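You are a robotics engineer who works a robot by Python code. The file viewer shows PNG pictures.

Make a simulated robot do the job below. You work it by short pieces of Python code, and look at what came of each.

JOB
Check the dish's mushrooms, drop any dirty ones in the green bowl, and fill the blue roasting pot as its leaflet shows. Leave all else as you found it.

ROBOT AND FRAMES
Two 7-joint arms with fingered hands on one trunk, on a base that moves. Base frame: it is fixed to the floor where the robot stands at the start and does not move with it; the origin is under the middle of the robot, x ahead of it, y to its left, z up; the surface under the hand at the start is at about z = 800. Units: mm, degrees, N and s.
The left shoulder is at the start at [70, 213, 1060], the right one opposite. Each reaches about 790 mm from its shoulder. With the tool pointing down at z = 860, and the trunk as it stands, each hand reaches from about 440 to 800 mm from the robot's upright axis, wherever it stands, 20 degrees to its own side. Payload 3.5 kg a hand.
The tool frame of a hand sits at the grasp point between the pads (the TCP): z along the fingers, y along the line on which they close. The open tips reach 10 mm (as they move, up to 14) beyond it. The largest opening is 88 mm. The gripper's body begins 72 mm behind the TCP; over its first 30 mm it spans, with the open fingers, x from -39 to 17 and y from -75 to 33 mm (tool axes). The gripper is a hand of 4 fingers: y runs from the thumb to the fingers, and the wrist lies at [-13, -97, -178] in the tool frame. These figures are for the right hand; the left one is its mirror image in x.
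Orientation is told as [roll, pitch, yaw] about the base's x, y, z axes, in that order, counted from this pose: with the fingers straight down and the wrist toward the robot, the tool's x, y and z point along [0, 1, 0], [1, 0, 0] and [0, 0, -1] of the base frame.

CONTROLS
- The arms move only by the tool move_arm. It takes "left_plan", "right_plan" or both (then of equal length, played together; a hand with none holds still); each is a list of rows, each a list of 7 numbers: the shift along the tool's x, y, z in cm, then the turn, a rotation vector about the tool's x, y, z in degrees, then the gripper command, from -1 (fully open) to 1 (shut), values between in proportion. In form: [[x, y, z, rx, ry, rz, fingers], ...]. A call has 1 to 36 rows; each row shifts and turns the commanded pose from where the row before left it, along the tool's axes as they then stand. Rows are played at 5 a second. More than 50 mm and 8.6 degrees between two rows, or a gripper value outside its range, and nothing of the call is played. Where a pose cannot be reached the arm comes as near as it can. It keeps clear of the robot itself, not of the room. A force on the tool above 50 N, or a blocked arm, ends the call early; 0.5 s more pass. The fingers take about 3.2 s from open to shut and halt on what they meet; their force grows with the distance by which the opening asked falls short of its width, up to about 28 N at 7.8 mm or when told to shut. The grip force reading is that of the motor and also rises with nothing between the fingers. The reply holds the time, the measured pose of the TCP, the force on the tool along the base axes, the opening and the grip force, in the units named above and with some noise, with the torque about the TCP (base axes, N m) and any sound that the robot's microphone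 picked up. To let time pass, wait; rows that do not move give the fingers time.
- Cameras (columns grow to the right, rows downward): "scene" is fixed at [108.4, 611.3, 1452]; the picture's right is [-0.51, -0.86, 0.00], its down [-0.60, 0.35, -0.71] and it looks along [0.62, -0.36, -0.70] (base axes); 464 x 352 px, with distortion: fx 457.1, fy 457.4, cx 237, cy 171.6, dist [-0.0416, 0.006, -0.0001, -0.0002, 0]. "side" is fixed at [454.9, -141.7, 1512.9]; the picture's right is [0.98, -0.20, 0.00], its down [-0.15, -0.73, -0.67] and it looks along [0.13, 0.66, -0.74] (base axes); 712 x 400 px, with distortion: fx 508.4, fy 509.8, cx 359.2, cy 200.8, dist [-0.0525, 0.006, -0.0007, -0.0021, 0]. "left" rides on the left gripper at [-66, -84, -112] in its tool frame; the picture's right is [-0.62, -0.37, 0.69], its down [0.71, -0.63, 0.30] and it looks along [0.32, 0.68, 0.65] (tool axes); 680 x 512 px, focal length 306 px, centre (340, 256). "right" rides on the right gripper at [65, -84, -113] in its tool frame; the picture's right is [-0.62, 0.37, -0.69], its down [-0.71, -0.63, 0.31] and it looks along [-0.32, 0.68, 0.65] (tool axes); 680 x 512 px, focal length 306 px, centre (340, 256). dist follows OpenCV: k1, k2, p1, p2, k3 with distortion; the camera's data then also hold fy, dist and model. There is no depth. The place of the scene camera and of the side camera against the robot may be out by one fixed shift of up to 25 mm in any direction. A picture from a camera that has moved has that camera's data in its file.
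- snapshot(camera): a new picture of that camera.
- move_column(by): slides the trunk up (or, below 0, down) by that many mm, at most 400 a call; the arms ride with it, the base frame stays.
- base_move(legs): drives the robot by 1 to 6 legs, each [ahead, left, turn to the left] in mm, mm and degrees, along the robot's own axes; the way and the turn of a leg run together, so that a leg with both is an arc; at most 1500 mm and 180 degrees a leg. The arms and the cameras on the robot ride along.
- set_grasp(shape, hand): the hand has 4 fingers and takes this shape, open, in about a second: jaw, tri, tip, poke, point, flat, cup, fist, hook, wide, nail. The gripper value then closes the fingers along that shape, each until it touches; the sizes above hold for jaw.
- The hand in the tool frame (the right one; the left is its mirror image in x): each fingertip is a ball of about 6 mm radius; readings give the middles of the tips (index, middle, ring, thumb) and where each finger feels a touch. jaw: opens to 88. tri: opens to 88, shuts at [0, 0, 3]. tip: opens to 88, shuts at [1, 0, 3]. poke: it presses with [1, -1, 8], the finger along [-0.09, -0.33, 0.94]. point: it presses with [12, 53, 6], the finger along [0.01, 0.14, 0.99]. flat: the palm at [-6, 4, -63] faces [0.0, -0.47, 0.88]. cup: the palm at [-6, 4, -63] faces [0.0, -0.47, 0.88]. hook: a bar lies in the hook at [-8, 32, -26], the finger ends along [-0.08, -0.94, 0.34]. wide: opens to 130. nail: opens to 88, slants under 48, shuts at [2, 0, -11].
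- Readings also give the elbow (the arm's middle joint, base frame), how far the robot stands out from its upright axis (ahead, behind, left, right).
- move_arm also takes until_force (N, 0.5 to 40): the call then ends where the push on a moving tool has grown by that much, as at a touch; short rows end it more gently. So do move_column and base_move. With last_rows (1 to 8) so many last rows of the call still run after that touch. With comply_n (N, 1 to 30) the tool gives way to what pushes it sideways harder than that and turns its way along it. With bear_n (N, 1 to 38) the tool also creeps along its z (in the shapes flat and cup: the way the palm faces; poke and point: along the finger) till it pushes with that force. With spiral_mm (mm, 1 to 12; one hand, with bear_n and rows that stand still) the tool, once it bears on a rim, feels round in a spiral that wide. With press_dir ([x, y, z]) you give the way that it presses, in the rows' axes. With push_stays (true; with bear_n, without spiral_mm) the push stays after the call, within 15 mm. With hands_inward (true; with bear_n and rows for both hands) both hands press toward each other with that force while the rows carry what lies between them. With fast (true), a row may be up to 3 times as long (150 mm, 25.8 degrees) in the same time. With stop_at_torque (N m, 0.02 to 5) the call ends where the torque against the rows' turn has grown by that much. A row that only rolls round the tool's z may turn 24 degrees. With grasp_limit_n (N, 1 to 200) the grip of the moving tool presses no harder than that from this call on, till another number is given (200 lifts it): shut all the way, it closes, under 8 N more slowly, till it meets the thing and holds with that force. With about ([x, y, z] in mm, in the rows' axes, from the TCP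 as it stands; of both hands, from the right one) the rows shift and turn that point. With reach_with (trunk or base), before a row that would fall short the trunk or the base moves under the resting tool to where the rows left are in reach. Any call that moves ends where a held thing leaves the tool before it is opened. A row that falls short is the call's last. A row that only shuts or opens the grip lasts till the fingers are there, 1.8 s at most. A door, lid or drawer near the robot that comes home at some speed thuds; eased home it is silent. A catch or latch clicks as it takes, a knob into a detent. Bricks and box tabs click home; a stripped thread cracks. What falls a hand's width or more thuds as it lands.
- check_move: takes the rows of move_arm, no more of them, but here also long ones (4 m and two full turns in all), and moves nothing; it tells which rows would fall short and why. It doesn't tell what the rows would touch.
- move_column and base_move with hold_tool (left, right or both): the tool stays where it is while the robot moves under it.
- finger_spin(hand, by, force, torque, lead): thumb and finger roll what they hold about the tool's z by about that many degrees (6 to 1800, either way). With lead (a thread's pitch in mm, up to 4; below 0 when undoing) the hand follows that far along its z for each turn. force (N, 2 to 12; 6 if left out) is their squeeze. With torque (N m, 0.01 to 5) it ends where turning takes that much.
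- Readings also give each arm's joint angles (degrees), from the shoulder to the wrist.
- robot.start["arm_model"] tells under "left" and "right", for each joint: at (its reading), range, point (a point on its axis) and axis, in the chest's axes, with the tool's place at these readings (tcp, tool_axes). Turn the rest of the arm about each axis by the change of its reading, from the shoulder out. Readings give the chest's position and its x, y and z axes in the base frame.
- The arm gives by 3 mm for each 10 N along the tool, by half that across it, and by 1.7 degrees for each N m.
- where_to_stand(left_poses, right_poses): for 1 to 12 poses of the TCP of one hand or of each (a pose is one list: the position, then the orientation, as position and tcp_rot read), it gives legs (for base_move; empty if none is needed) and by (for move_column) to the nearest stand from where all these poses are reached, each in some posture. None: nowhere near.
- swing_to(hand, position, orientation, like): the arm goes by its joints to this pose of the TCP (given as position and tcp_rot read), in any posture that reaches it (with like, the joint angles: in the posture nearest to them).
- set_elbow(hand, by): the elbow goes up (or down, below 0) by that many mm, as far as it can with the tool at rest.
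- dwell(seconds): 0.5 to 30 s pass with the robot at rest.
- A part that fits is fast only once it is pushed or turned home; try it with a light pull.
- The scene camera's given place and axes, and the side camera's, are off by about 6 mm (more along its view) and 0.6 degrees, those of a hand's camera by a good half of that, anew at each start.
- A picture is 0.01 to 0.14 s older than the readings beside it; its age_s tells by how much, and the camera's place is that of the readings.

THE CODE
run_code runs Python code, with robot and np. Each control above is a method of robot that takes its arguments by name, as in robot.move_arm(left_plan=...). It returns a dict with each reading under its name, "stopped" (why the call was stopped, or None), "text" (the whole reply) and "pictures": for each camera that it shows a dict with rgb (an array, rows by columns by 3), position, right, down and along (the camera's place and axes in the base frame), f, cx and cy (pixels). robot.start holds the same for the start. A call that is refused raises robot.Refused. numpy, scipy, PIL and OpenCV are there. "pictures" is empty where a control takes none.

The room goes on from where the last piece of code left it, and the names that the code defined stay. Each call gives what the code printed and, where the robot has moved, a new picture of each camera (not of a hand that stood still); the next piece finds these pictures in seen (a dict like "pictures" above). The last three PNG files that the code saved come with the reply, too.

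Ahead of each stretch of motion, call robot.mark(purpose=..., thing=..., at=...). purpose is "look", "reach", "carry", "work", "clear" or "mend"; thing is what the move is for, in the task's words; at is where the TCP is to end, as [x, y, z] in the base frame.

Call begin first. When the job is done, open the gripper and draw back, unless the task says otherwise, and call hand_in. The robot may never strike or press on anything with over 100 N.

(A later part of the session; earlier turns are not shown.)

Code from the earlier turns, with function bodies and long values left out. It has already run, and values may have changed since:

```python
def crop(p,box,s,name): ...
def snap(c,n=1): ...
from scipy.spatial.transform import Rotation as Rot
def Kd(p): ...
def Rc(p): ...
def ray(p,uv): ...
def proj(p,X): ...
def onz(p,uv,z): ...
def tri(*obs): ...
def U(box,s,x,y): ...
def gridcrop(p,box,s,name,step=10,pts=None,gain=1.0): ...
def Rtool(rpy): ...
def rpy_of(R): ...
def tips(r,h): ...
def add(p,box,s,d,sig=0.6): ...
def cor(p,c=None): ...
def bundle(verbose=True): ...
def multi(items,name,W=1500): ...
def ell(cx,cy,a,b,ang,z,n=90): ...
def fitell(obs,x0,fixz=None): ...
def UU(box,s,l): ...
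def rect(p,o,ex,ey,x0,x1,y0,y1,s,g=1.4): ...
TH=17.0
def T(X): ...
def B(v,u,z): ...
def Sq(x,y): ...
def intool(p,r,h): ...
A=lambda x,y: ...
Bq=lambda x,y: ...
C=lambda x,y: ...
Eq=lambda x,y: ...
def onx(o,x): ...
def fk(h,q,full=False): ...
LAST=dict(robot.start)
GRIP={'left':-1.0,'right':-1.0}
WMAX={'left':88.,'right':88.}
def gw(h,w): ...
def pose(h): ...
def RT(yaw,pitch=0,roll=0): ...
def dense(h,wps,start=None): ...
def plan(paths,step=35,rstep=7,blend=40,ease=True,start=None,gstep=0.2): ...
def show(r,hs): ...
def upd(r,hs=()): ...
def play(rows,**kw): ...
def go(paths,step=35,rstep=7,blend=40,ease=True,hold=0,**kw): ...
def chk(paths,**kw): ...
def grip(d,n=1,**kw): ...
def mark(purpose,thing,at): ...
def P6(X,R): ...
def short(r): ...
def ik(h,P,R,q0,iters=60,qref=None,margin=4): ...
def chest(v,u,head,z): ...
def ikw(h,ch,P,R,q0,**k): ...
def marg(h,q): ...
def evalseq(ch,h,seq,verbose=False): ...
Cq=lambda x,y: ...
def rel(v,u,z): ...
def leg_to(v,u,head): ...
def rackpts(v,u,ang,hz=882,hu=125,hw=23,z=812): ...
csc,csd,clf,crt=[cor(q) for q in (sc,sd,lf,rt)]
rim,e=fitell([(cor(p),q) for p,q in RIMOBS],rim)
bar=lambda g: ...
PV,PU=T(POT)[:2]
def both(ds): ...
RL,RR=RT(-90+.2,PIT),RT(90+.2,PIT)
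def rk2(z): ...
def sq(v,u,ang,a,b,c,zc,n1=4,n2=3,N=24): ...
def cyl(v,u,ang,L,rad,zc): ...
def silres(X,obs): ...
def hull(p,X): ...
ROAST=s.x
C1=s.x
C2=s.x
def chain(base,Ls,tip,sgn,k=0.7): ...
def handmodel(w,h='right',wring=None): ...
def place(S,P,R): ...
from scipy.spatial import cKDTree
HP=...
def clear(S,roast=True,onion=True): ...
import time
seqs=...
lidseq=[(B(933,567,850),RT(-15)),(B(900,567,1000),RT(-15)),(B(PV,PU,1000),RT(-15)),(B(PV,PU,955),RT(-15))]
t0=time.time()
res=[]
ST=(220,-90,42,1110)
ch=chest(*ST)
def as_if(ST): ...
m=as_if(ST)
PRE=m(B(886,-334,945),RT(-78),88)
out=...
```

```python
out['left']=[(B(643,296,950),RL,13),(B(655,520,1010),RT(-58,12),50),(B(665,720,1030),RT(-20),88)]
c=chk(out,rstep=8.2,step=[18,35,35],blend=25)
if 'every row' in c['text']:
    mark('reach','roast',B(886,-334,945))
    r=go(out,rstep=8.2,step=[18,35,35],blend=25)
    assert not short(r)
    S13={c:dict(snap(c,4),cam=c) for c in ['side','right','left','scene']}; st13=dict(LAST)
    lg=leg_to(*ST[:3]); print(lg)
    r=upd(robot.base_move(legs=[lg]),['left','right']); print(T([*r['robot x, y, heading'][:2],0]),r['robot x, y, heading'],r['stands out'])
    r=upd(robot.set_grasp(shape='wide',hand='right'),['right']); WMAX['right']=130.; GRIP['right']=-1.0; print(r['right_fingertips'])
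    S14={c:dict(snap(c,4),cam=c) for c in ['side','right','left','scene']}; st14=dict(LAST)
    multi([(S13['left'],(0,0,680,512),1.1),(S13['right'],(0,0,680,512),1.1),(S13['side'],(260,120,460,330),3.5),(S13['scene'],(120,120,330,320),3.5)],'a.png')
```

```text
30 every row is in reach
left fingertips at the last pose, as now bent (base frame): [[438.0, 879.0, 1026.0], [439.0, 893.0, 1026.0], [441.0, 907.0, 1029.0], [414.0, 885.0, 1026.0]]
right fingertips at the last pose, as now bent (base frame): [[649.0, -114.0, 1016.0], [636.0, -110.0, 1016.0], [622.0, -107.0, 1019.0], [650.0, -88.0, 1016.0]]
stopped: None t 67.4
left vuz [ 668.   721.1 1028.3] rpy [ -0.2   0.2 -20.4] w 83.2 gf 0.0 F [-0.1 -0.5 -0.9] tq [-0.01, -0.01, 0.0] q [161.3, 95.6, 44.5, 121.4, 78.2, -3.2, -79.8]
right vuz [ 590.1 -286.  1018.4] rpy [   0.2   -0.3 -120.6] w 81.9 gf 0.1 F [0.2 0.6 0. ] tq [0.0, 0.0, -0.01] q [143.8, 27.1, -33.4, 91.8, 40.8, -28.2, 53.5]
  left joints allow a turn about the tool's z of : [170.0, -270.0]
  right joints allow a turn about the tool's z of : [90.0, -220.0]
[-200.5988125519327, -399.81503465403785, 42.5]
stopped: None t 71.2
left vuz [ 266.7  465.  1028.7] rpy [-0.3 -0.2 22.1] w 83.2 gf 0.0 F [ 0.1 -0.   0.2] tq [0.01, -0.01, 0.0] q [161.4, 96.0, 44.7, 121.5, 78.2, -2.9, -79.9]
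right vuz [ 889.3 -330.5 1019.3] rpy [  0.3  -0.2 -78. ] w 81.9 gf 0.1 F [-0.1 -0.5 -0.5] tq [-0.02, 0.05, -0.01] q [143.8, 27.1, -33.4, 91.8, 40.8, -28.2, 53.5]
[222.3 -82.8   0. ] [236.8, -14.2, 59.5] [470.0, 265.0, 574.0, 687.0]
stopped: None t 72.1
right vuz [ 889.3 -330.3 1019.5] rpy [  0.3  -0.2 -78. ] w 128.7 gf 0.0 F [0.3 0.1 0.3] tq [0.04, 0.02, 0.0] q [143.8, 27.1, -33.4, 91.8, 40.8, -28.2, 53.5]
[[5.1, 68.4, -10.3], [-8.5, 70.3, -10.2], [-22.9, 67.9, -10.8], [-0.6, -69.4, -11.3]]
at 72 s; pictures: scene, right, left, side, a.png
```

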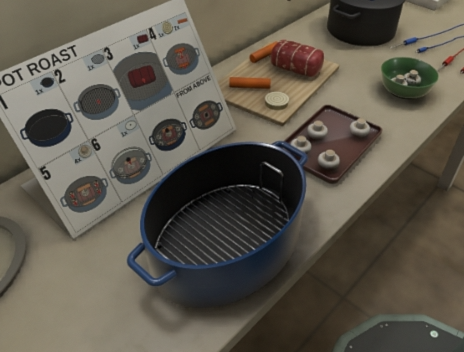

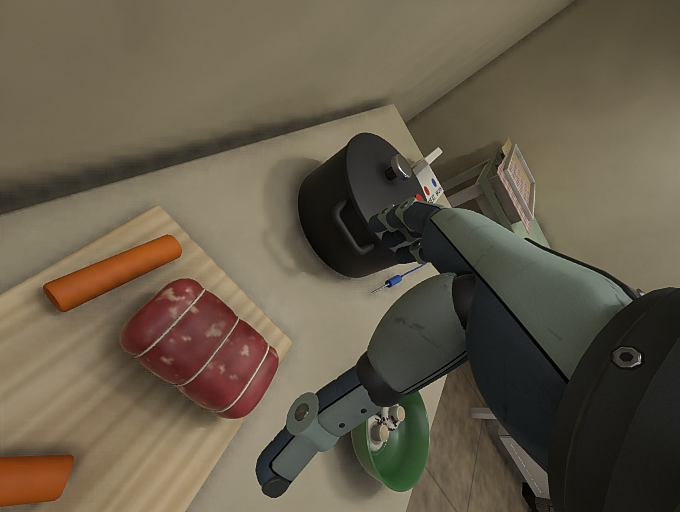

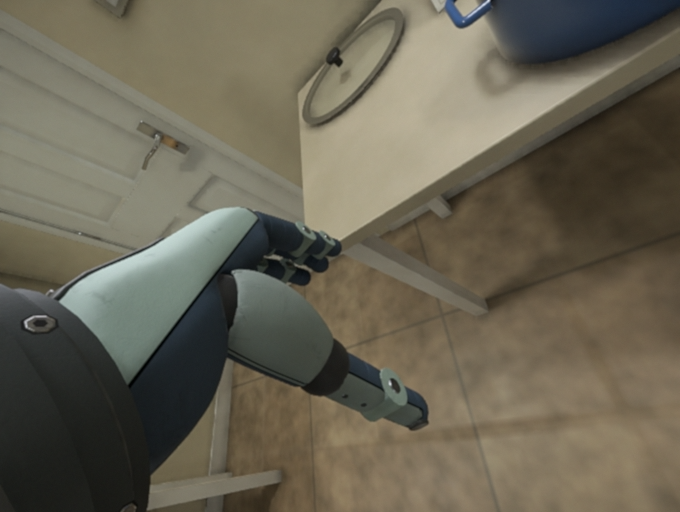

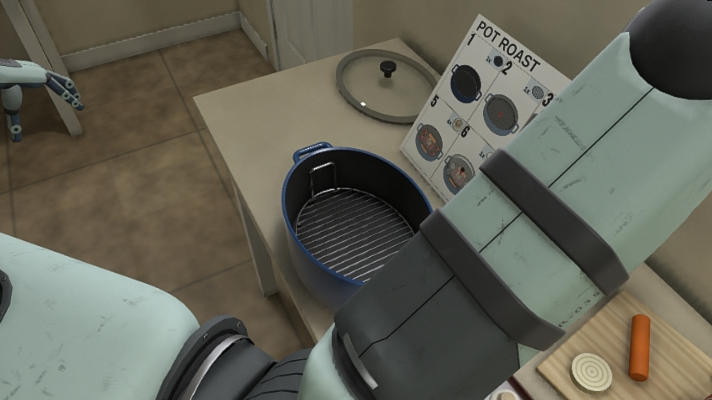

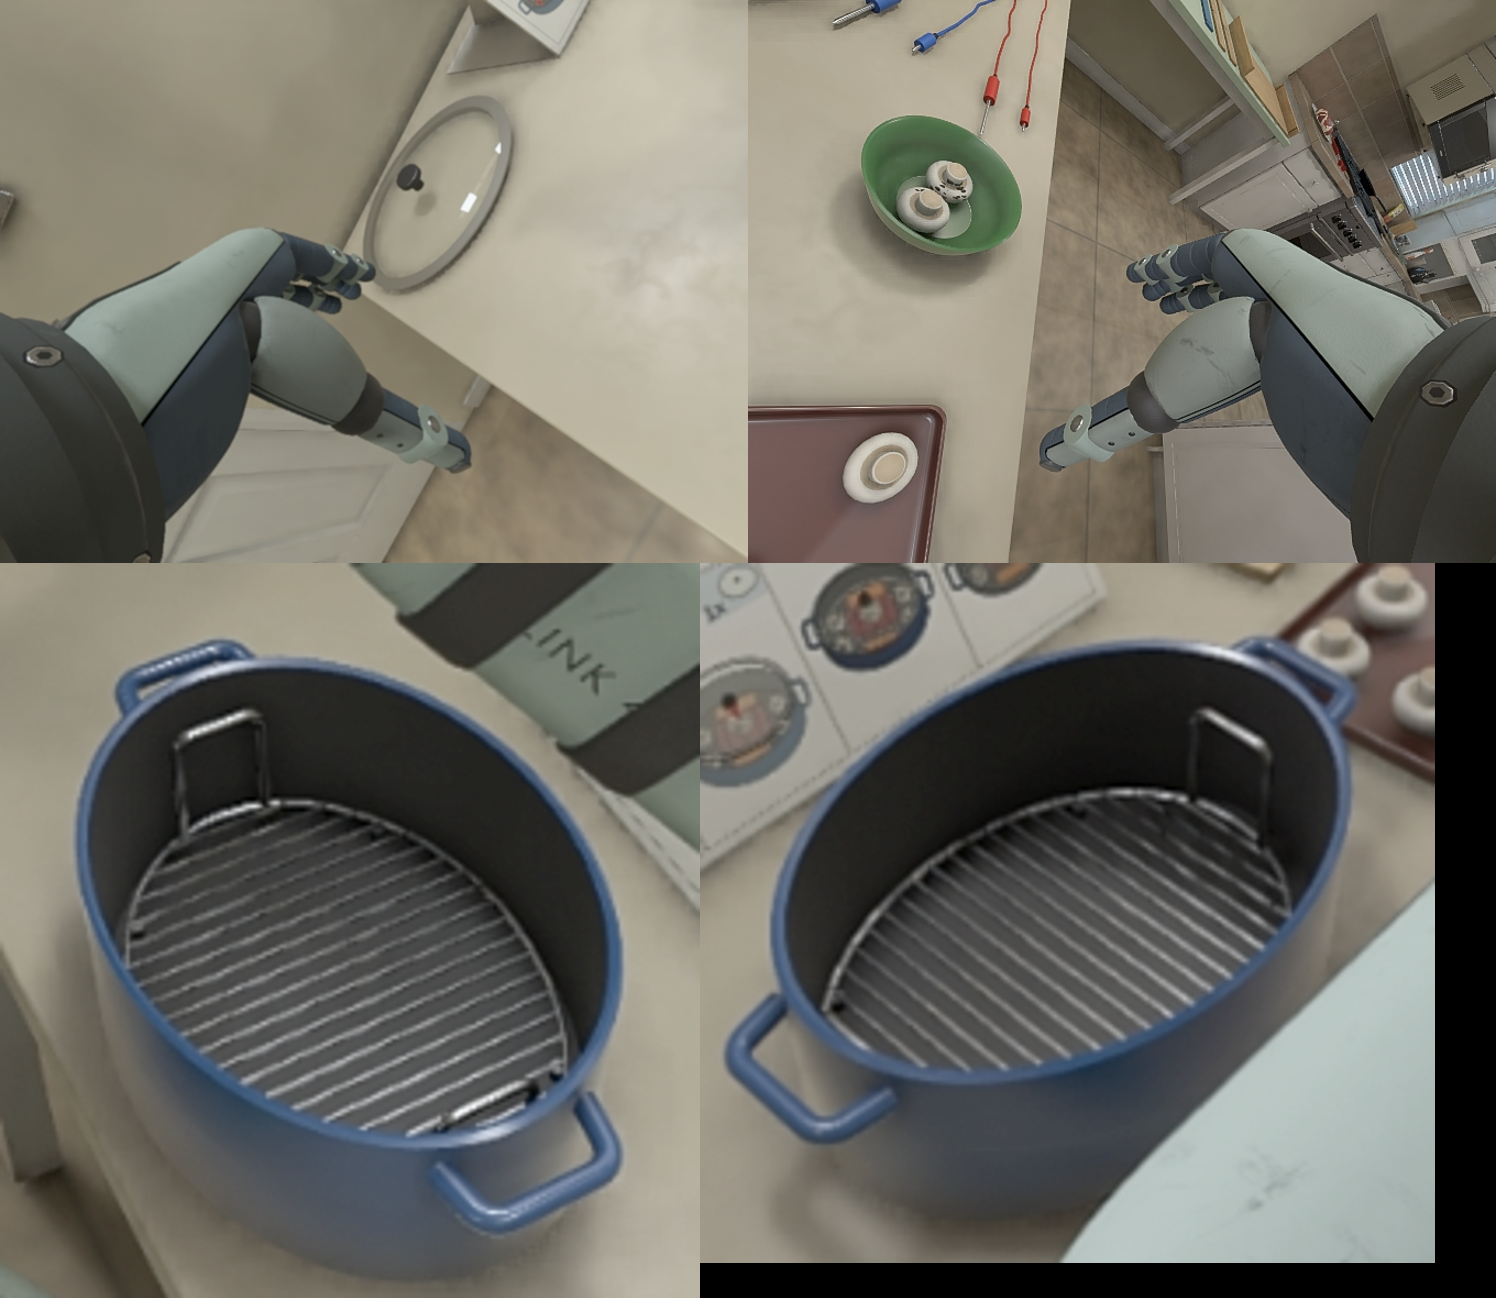

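```python
R14=cor(S14['right'])
rk2_,e=fitell([(csd,UU((260,120),3.5,[(128,950-563),(150,875-563),(225,812-563),(300,804-563),(420,843-563),(520,930-563),(565,1040-563)])),(csc,UU((120,120),3.5,[(826-700,1000-563),(870-700,915-563),(1000-700,820-563),(1130-700,792-563),(1230-700,820-563),(1288-700,905-563)]))],[565,357,133,96,107,819]); print('rack',rk2_,e,T([rk2_[0],rk2_[1],rk2_[5]]),PV,PU)
r=upd(robot.move_column(by=-72),['right'])
S15={c:dict(snap(c,4),cam=c) for c in ['right','scene','left']}; st15=dict(LAST); R15=cor(S15['right'])
objs=(sq(*ROAST),cyl(*C1),cyl(*C2))
multi([(R14,(0,220,300,512),4.8,np.concatenate([hull(R14,X) for X in objs]))],'a.png')
multi([(R15,(0,160,380,512),3.8,np.concatenate([hull(R15,X) for X in objs]))],'b.png')
multi([(S15['scene'],(240,0,370,100),9,proj(csc,place(handmodel(128),*pose('right'))[:,:3]))],'c.png')
```

```text
rack [566.7 364.4 133.9  98.  107.  816.6] 0.42155674685881195 [648.4 182.8 816.6] 645.552930683023 176.49982276580377
stopped: None t 73.5
right vuz [ 888.3 -331.5  947.9] rpy [  0.3  -0.2 -78. ] w 130.0 gf 0.1 F [ 0.4  0.8 -1.1] tq [0.01, -0.03, 0.0] q [143.8, 27.1, -33.4, 91.7, 40.8, -28.2, 53.5]
at 74 s; pictures: scene, right, left, side, a.png, b.png, c.png
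```

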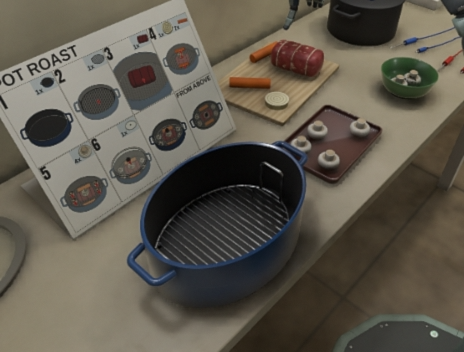

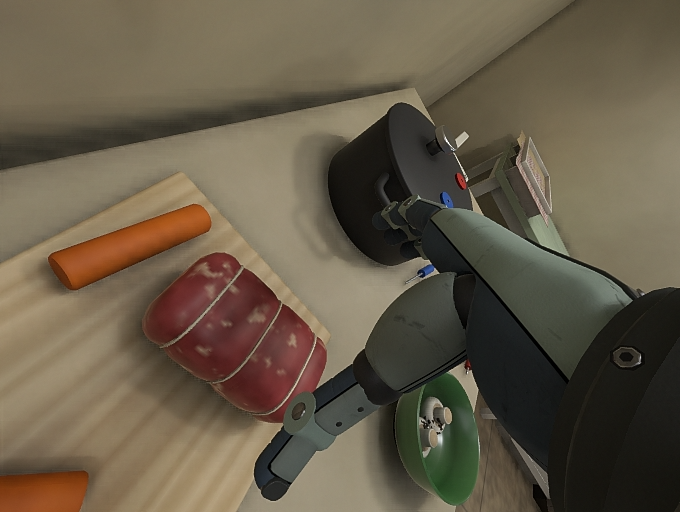

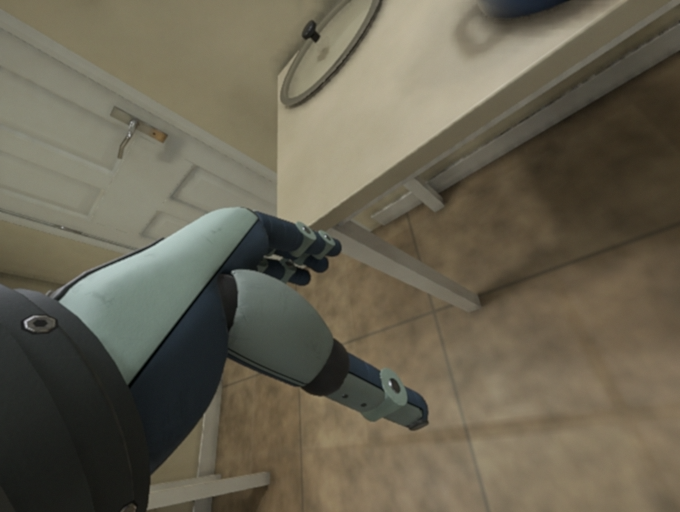

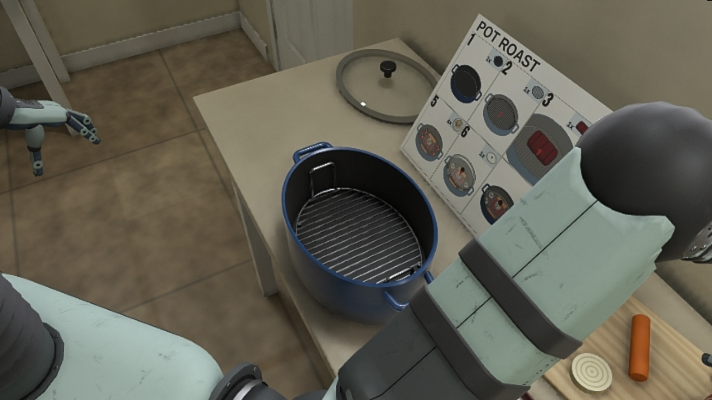

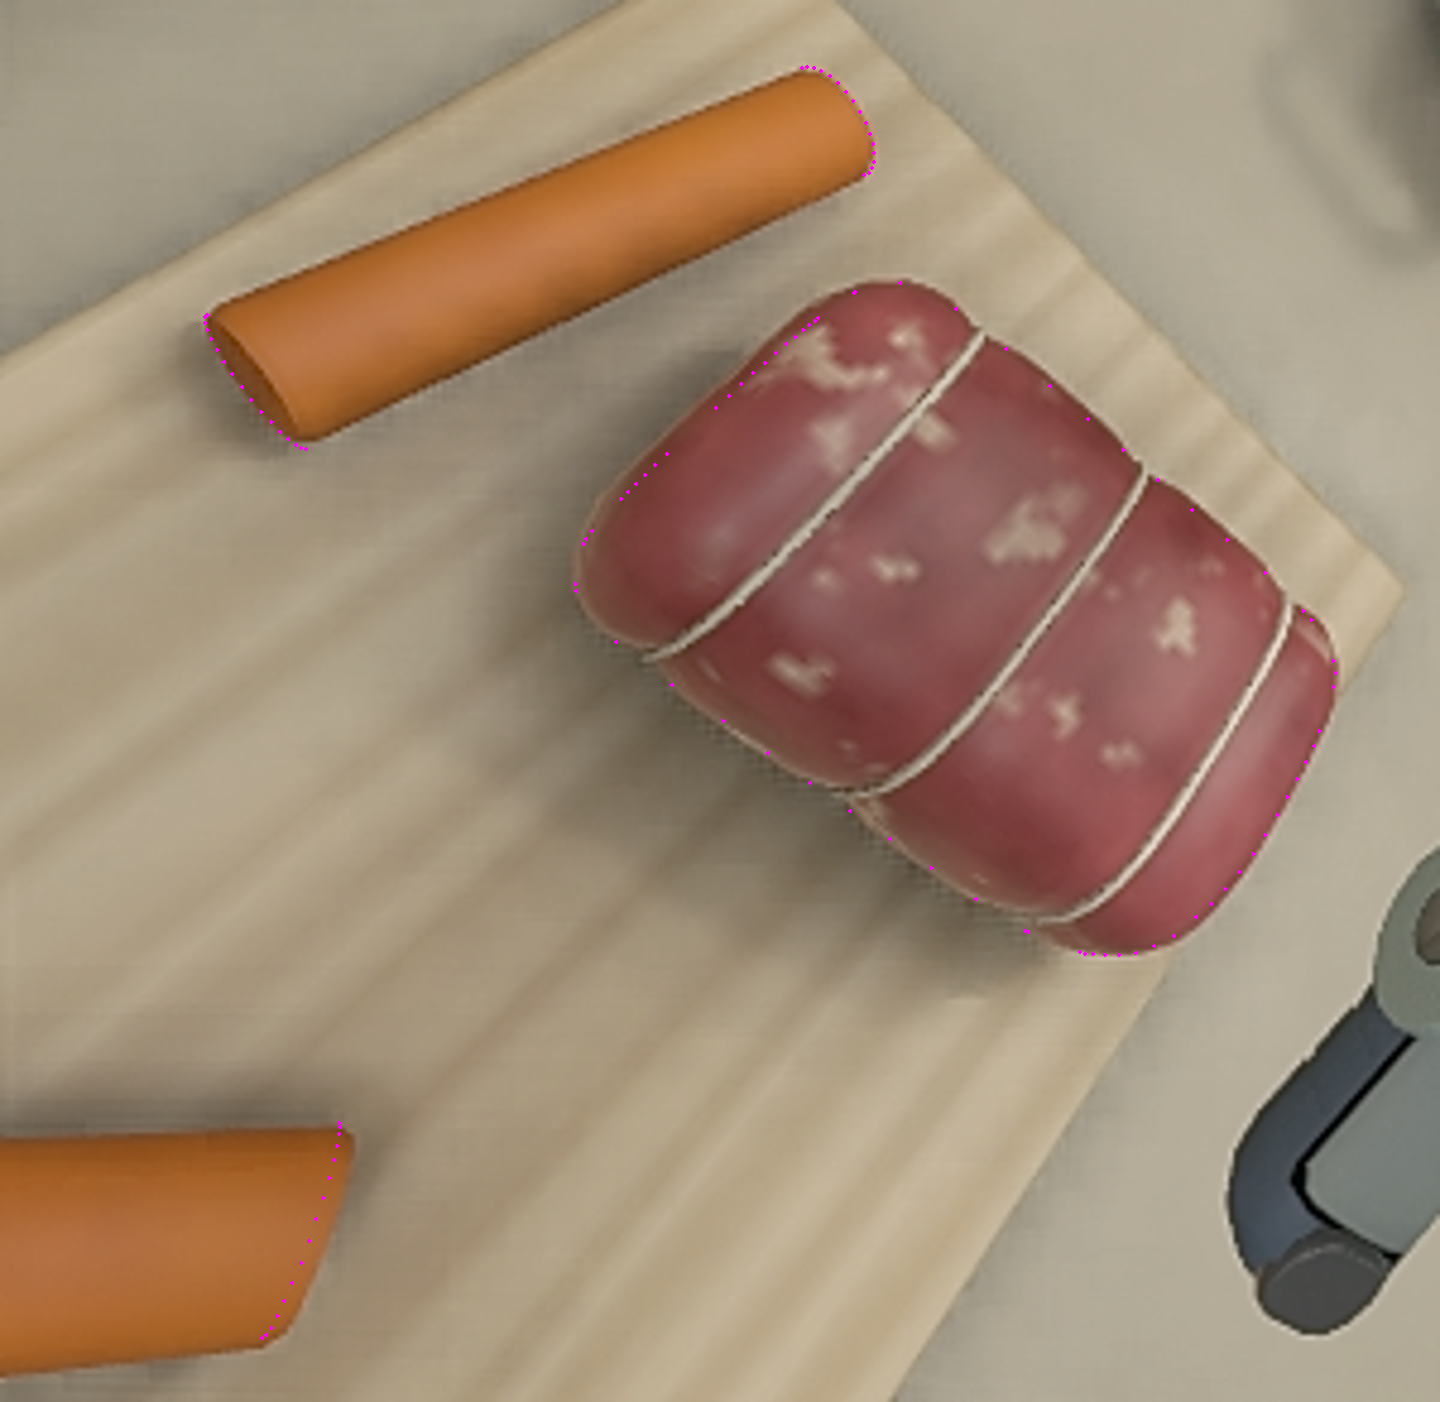

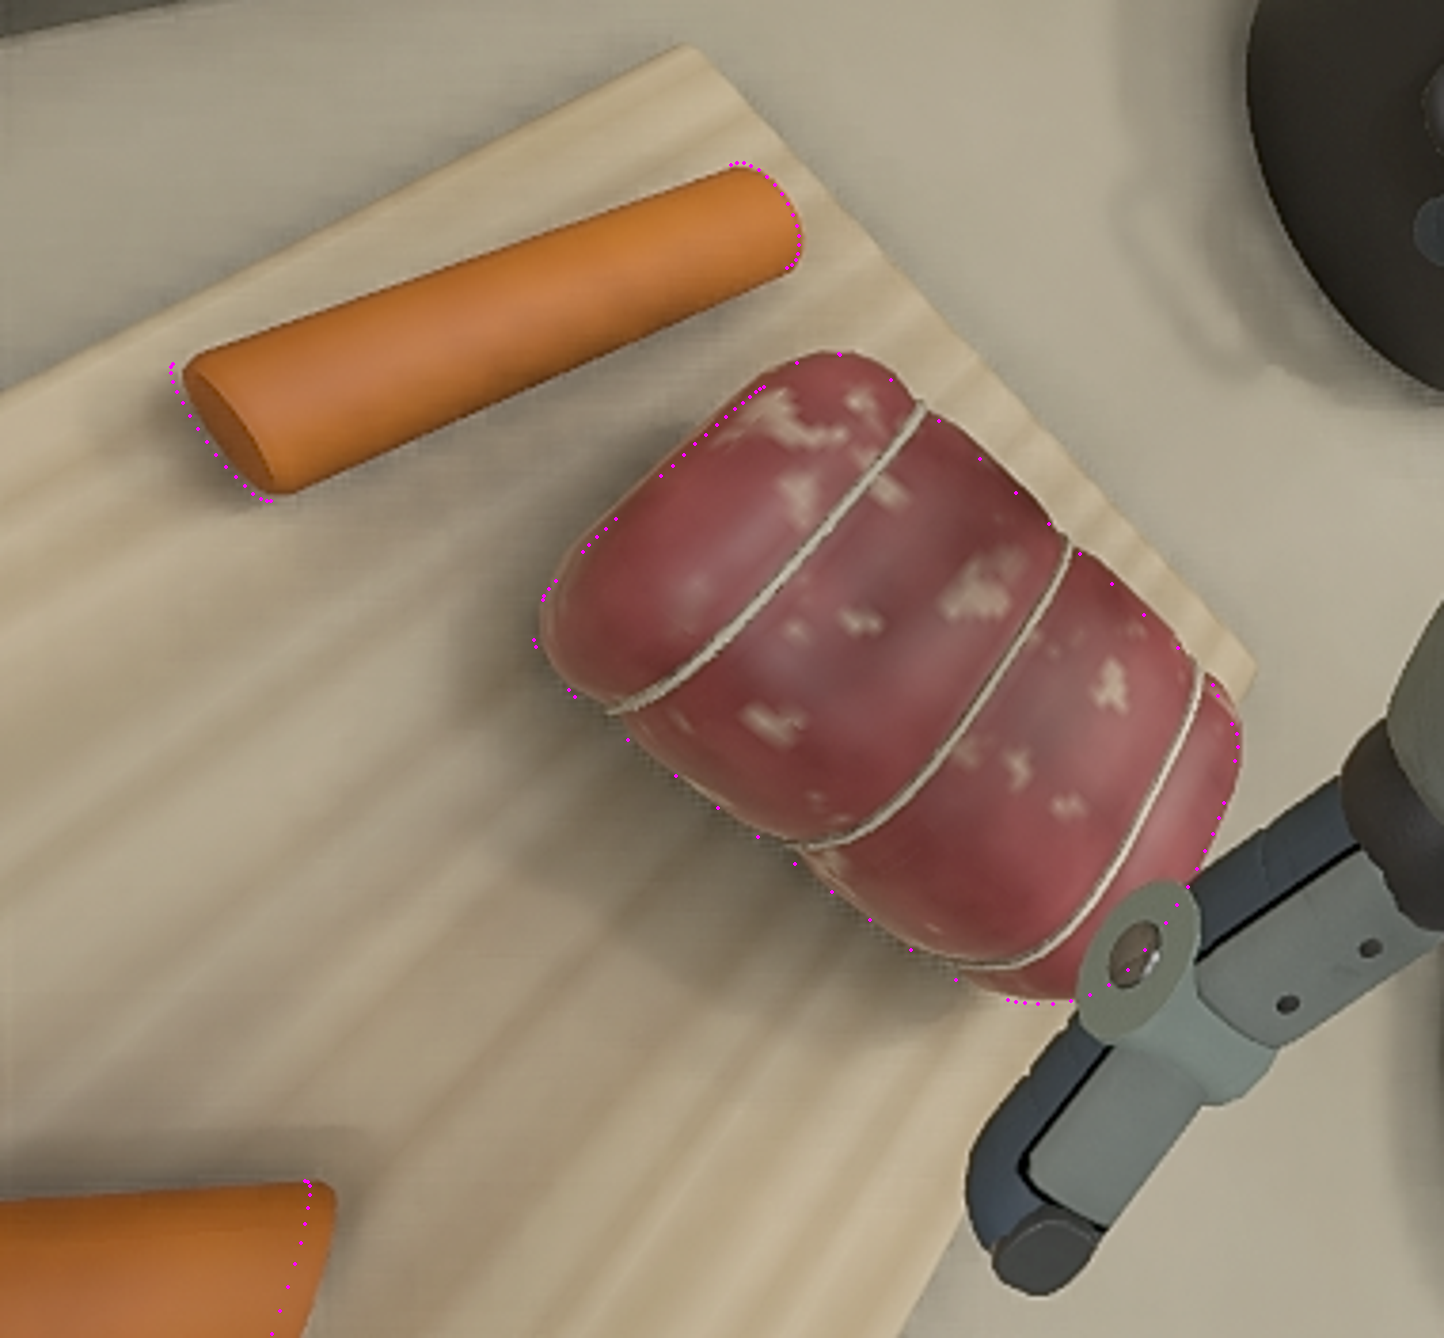

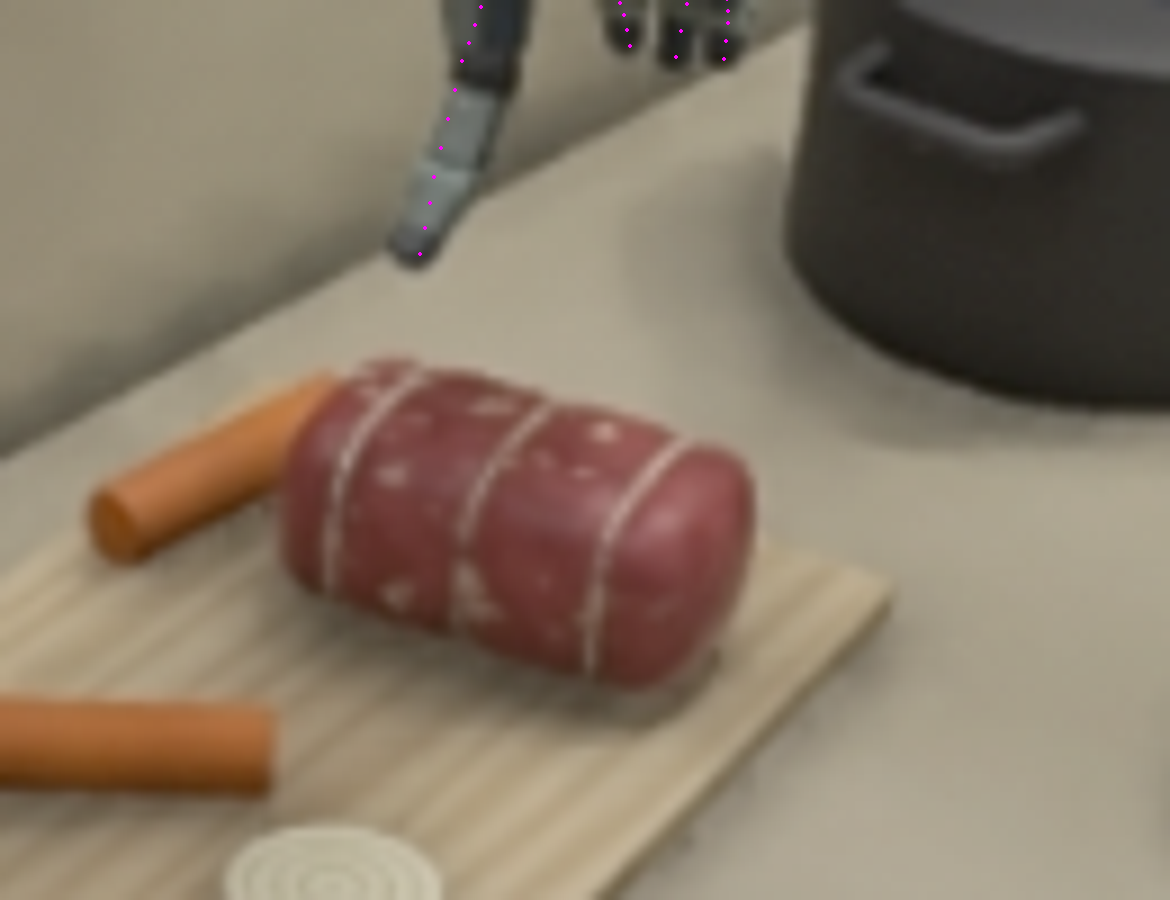

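```python
RKV,RKU=2.5,6.0
HTREE=cKDTree(np.array(HP)+[RKV,RKU,0])
RG=RT(-78)
RC=B(886.7,-334.5,845.5)
G=RC+3*RG[:,0]+[0,0,-3]
mark('reach','roast',G)
r=go({'right':[(G+[0,0,35],RG,104),(G,RG,99)]},step=[22,12],hold=1)
print(r['right_fingertips'])
S16={c:dict(snap(c,4),cam=c) for c in ['right','scene']}; st16=dict(LAST)
HM=place(handmodel(r['right_width']),*pose('right'))[:,:3]
multi([(S16['scene'],(240,0,370,100),6,proj(csc,HM)),(S16['right'],(230,170,470,480),3,None)],'a.png')
```

```text
stopped: None t 75.5
right vuz [ 889.9 -334.3  841.6] rpy [  0.   -0.2 -78. ] w 98.4 gf 0.1 F [ 0.7 -0.  -0.1] tq [0.04, 0.0, -0.02] q [129.1, 34.9, -26.0, 88.7, 37.6, -18.9, 61.1]
  right joints allow a turn about the tool's z of : [90.0, -210.0]
[[5.1, 54.3, 0.2], [-10.6, 55.6, 1.1], [-23.3, 56.6, -2.8], [-0.7, -53.2, -1.1]]
at 76 s; pictures: scene, right, side, a.png
```

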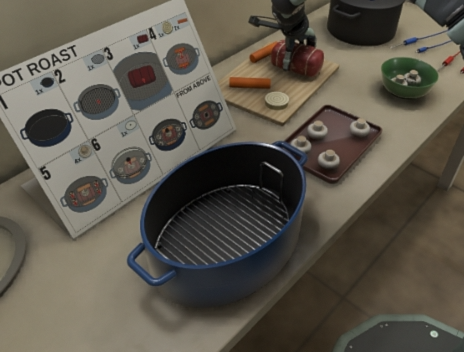

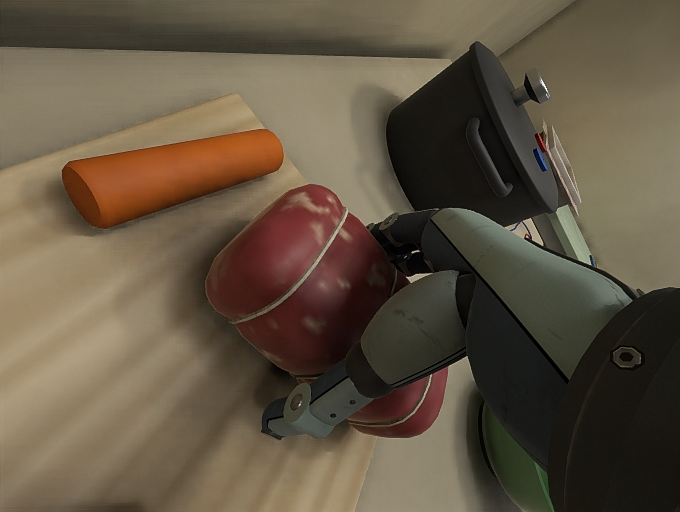

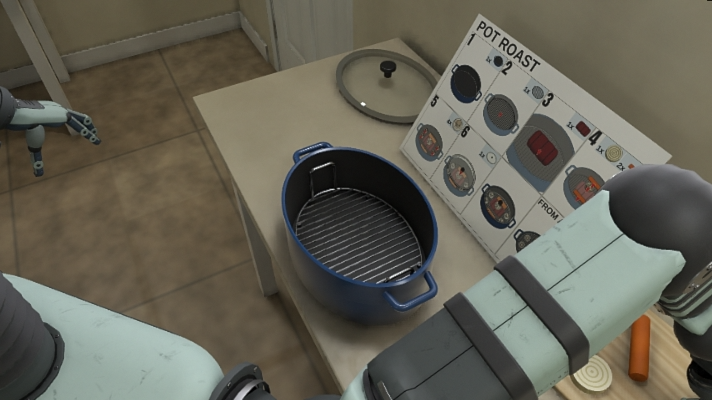

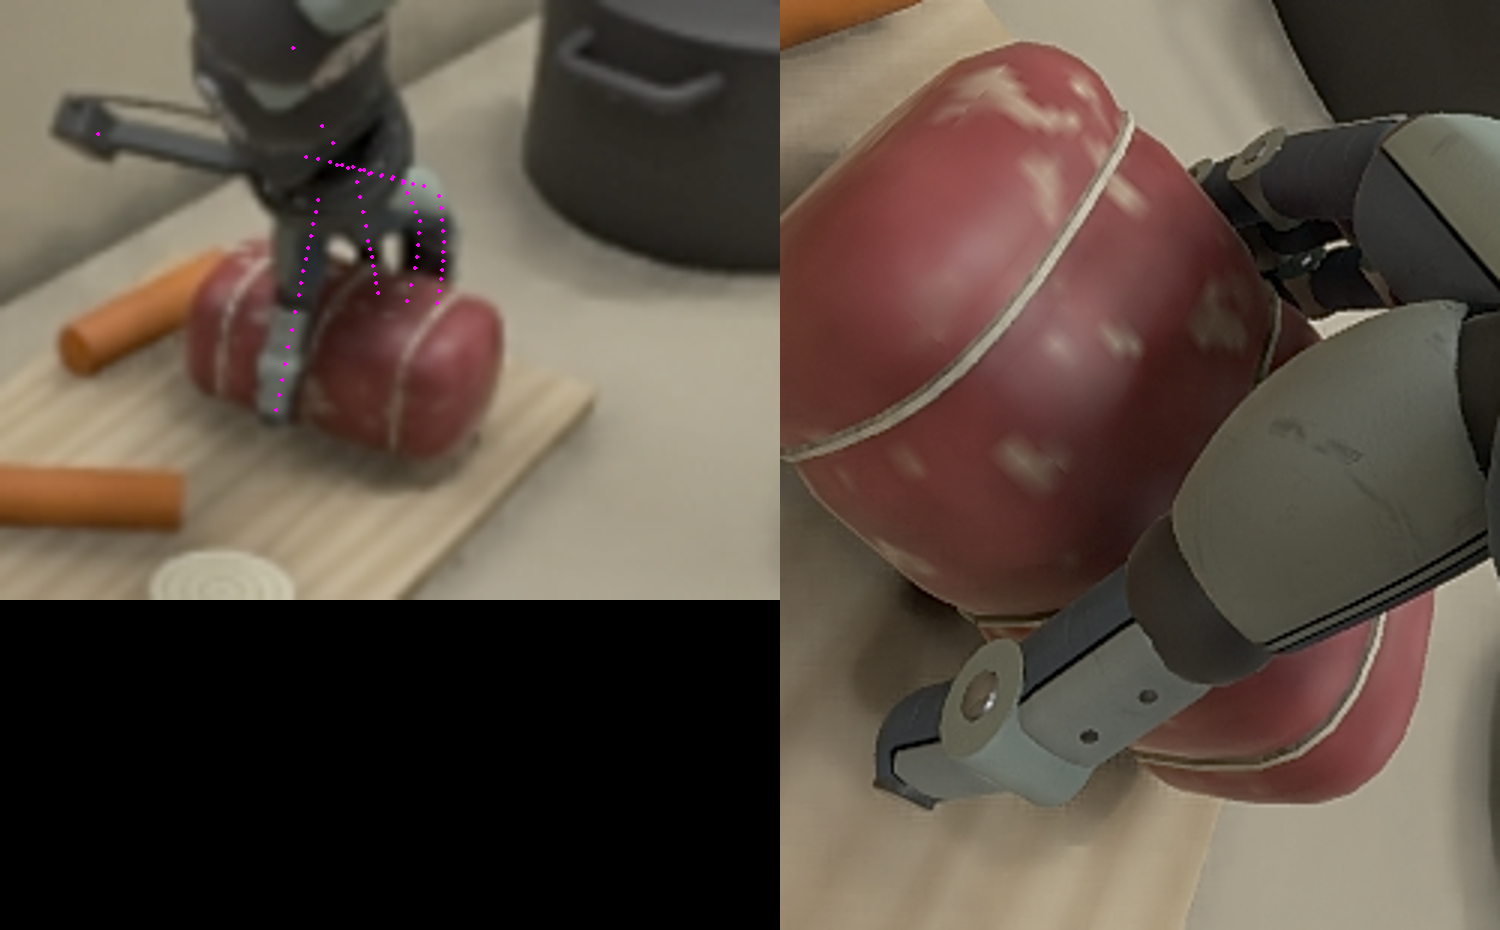

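```python
c16=intool(cor(S16['right']),st16,'right'); Cq=lambda x,y:(c16,U((230,170),3,x-780,y))
print('w98: th IP',onx(Cq(979,696),7.6),'ix PIP',onx(Cq(1255,155),13))
r=grip({'right':50},n=3,grasp_limit_n=22); print(r['right_fingertips'])
PL=B(PV+1,PU+3+3,849)
if r.get('right_touch') and r['right_grasp_force']>10:
    mark('carry','roast',PL)
    t,R=pose('right')
    r=go({'right':[(t+[0,0,22],R)]},step=8,hold=2); print(r['right_fingertips'])
S17={c:dict(snap(c,3),cam=c) for c in ['right','scene']}; st17=dict(LAST)
X=sq(*ROAST)+pose('right')[0]-np.array(st16['right_position'])
multi([(S17['scene'],(240,0,370,100),5,hull(csc,X)),(S17['right'],(190,170,470,460),3,hull(cor(S17['right']),X))],'a.png')
```

```text
w98: th IP [  7.6 -52.5 -15.4] ix PIP [ 13.   49.7 -28.4]
stopped: None t 77.1
right vuz [ 890.  -333.7  841.1] rpy [  0.   -0.1 -78. ] w 66.1 gf 22.0 F [0.1 1.3 0.2] tq [-0.07, 0.01, 0.0] q [129.2, 34.9, -25.9, 88.8, 37.6, -18.9, 61.1]
  left_mean force : [0.11, -0.25, 0.17]
  right_mean force : [-0.11, -0.3, 0.08]
  right_touch : [[5.2, 37.4, -0.9], [-8.4, 36.3, 2.9], [-23.4, 36.1, -0.2], [-0.6, -36.4, -1.9]]
  right joints allow a turn about the tool's z of : [90.0, -210.0]
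[[5.3, 38.3, 3.9], [-8.3, 38.4, 3.0], [-23.0, 40.1, 0.5], [-0.2, -39.8, 3.4]]
stopped: None t 78.6
right vuz [ 891.2 -334.6  863.4] rpy [  0.   -0.1 -78. ] w 65.6 gf 22.1 F [ 0.   0.4 -5.3] tq [0.03, -0.05, -0.04] q [132.9, 33.5, -27.9, 90.0, 38.3, -20.5, 59.5]
  left_mean force : [0.21, -0.23, -0.16]
  right_mean force : [-0.01, -0.17, -5.24]
  right_touch : [[4.8, 36.5, -0.9], [-8.5, 36.0, 2.6], [-22.8, 35.4, -1.0], [-1.0, -36.0, -2.3]]
  right joints allow a turn about the tool's z of : [90.0, -210.0]
[[5.8, 39.3, 3.3], [-9.0, 40.0, 3.8], [-23.0, 40.1, 0.5], [-0.2, -39.8, 3.4]]
at 79 s; pictures: scene, right, side, a.png
```

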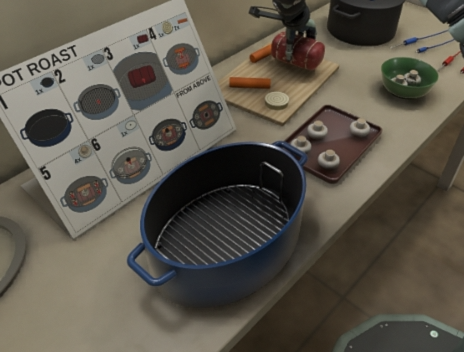

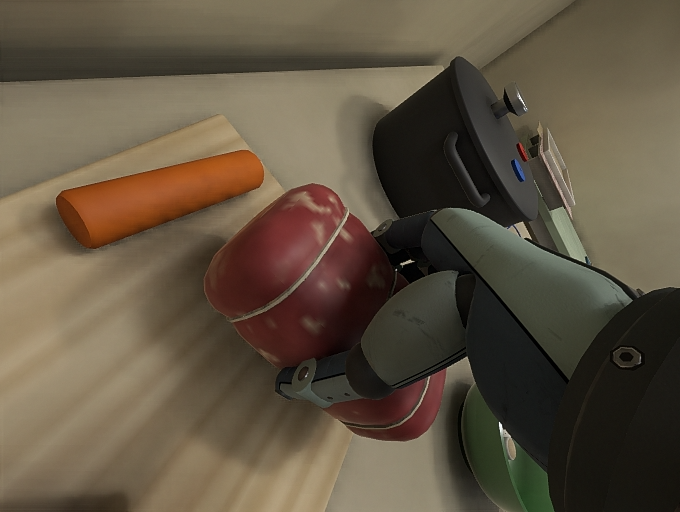

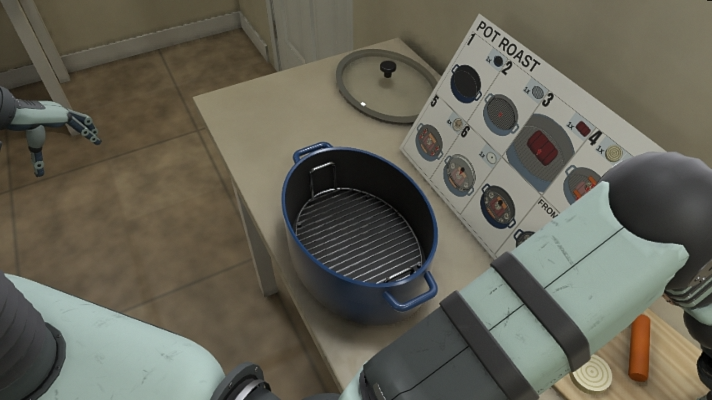

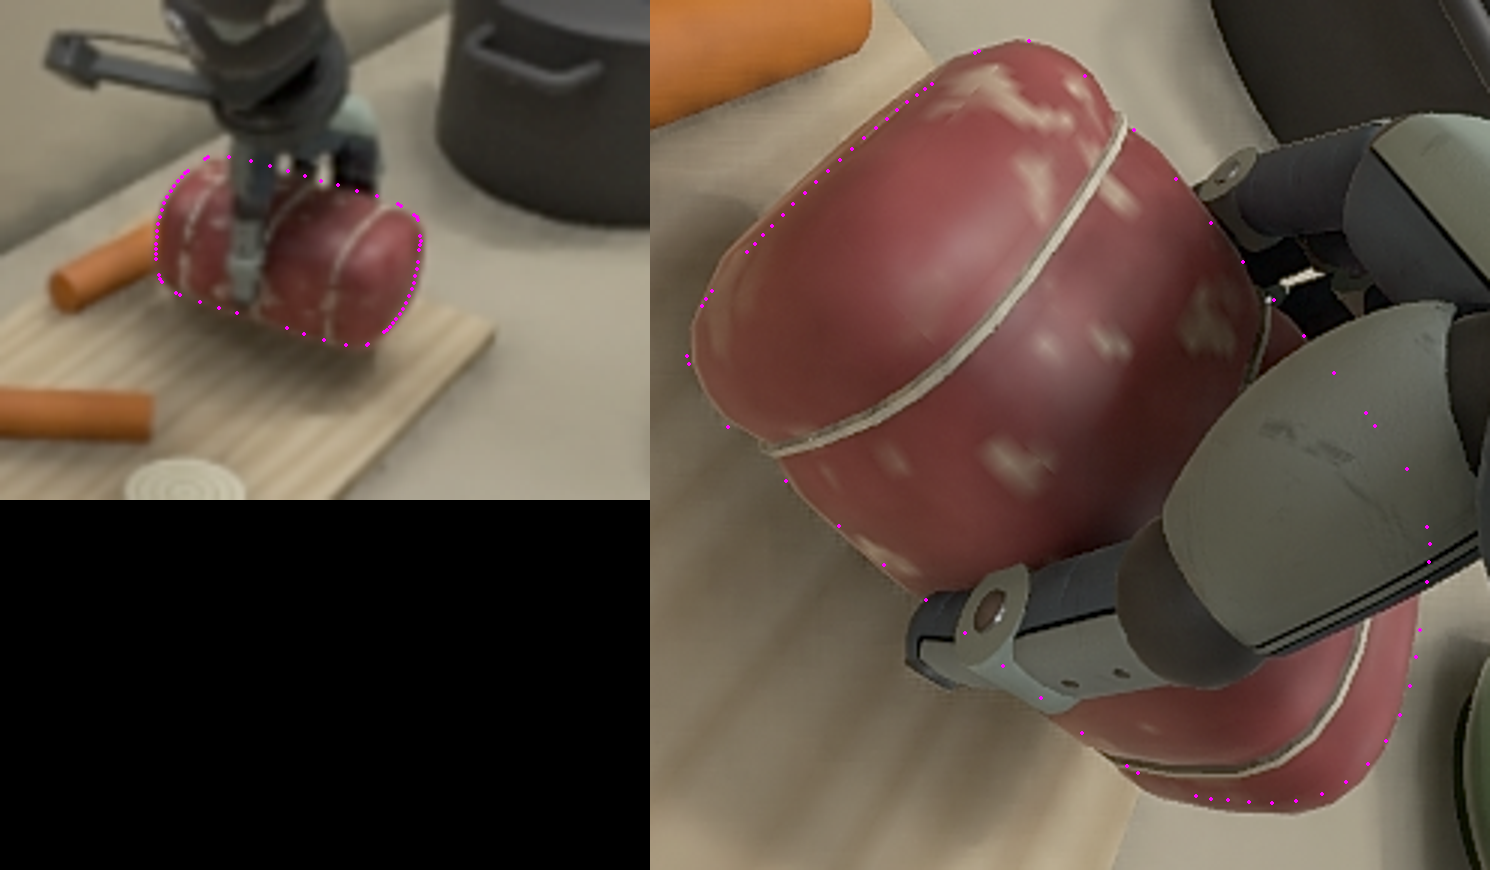

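```python
t,R=pose('right')
path={'right':[(B(875,-325,945),RT(-75)),(B(720,-130,975),RT(-42)),(B(PV+1,PU+6,975),RT(0)),(B(PV+1,PU+6,864),RT(0))]}
kw=dict(step=[22,34,34,18],blend=30)
c=chk({'right':path['right']+[(B(PV+1,PU+6,843),RT(0))]},step=35)
if 'every row' in c['text']:
    r=go(path,**kw)
    S18={c:dict(snap(c,3),cam=c) for c in ['right','scene','side']}; st18=dict(LAST)
    X=sq(PV+1,PU+3,90,*ROAST[3:6],864+4,*ROAST[7:])
    multi([(S18['scene'],(120,110,330,300),3.6,hull(csc,X)),(S18['side'],(260,120,460,330),3.5,hull(csd,X)),(S18['right'],(0,0,680,512),1.5,proj(cor(S18['right']),ell(*rim)))],'a.png')
```

```text
24 every row is in reach
right fingertips at the last pose, as now bent (base frame): [[600.0, 381.0, 842.0], [605.0, 368.0, 842.0], [609.0, 355.0, 845.0], [527.0, 354.0, 842.0]]
stopped: None t 85.1
right vuz [646.1 184.2 865.8] rpy [ 0.   0.4 -0.3] w 65.3 gf 22.0 F [ 0.2 -0.9 -5.5] tq [0.03, -0.01, -0.01] q [129.9, -13.4, 35.8, 104.1, 54.8, -7.3, 56.4]
  right_touch : [[4.2, 36.8, -1.8], [-8.7, 36.0, 3.0], [-22.4, 36.2, 0.0], [-1.1, -35.5, -1.6]]
  right joints allow a turn about the tool's z of : [30.0, -270.0]
at 85 s; pictures: scene, right, side, a.png
```

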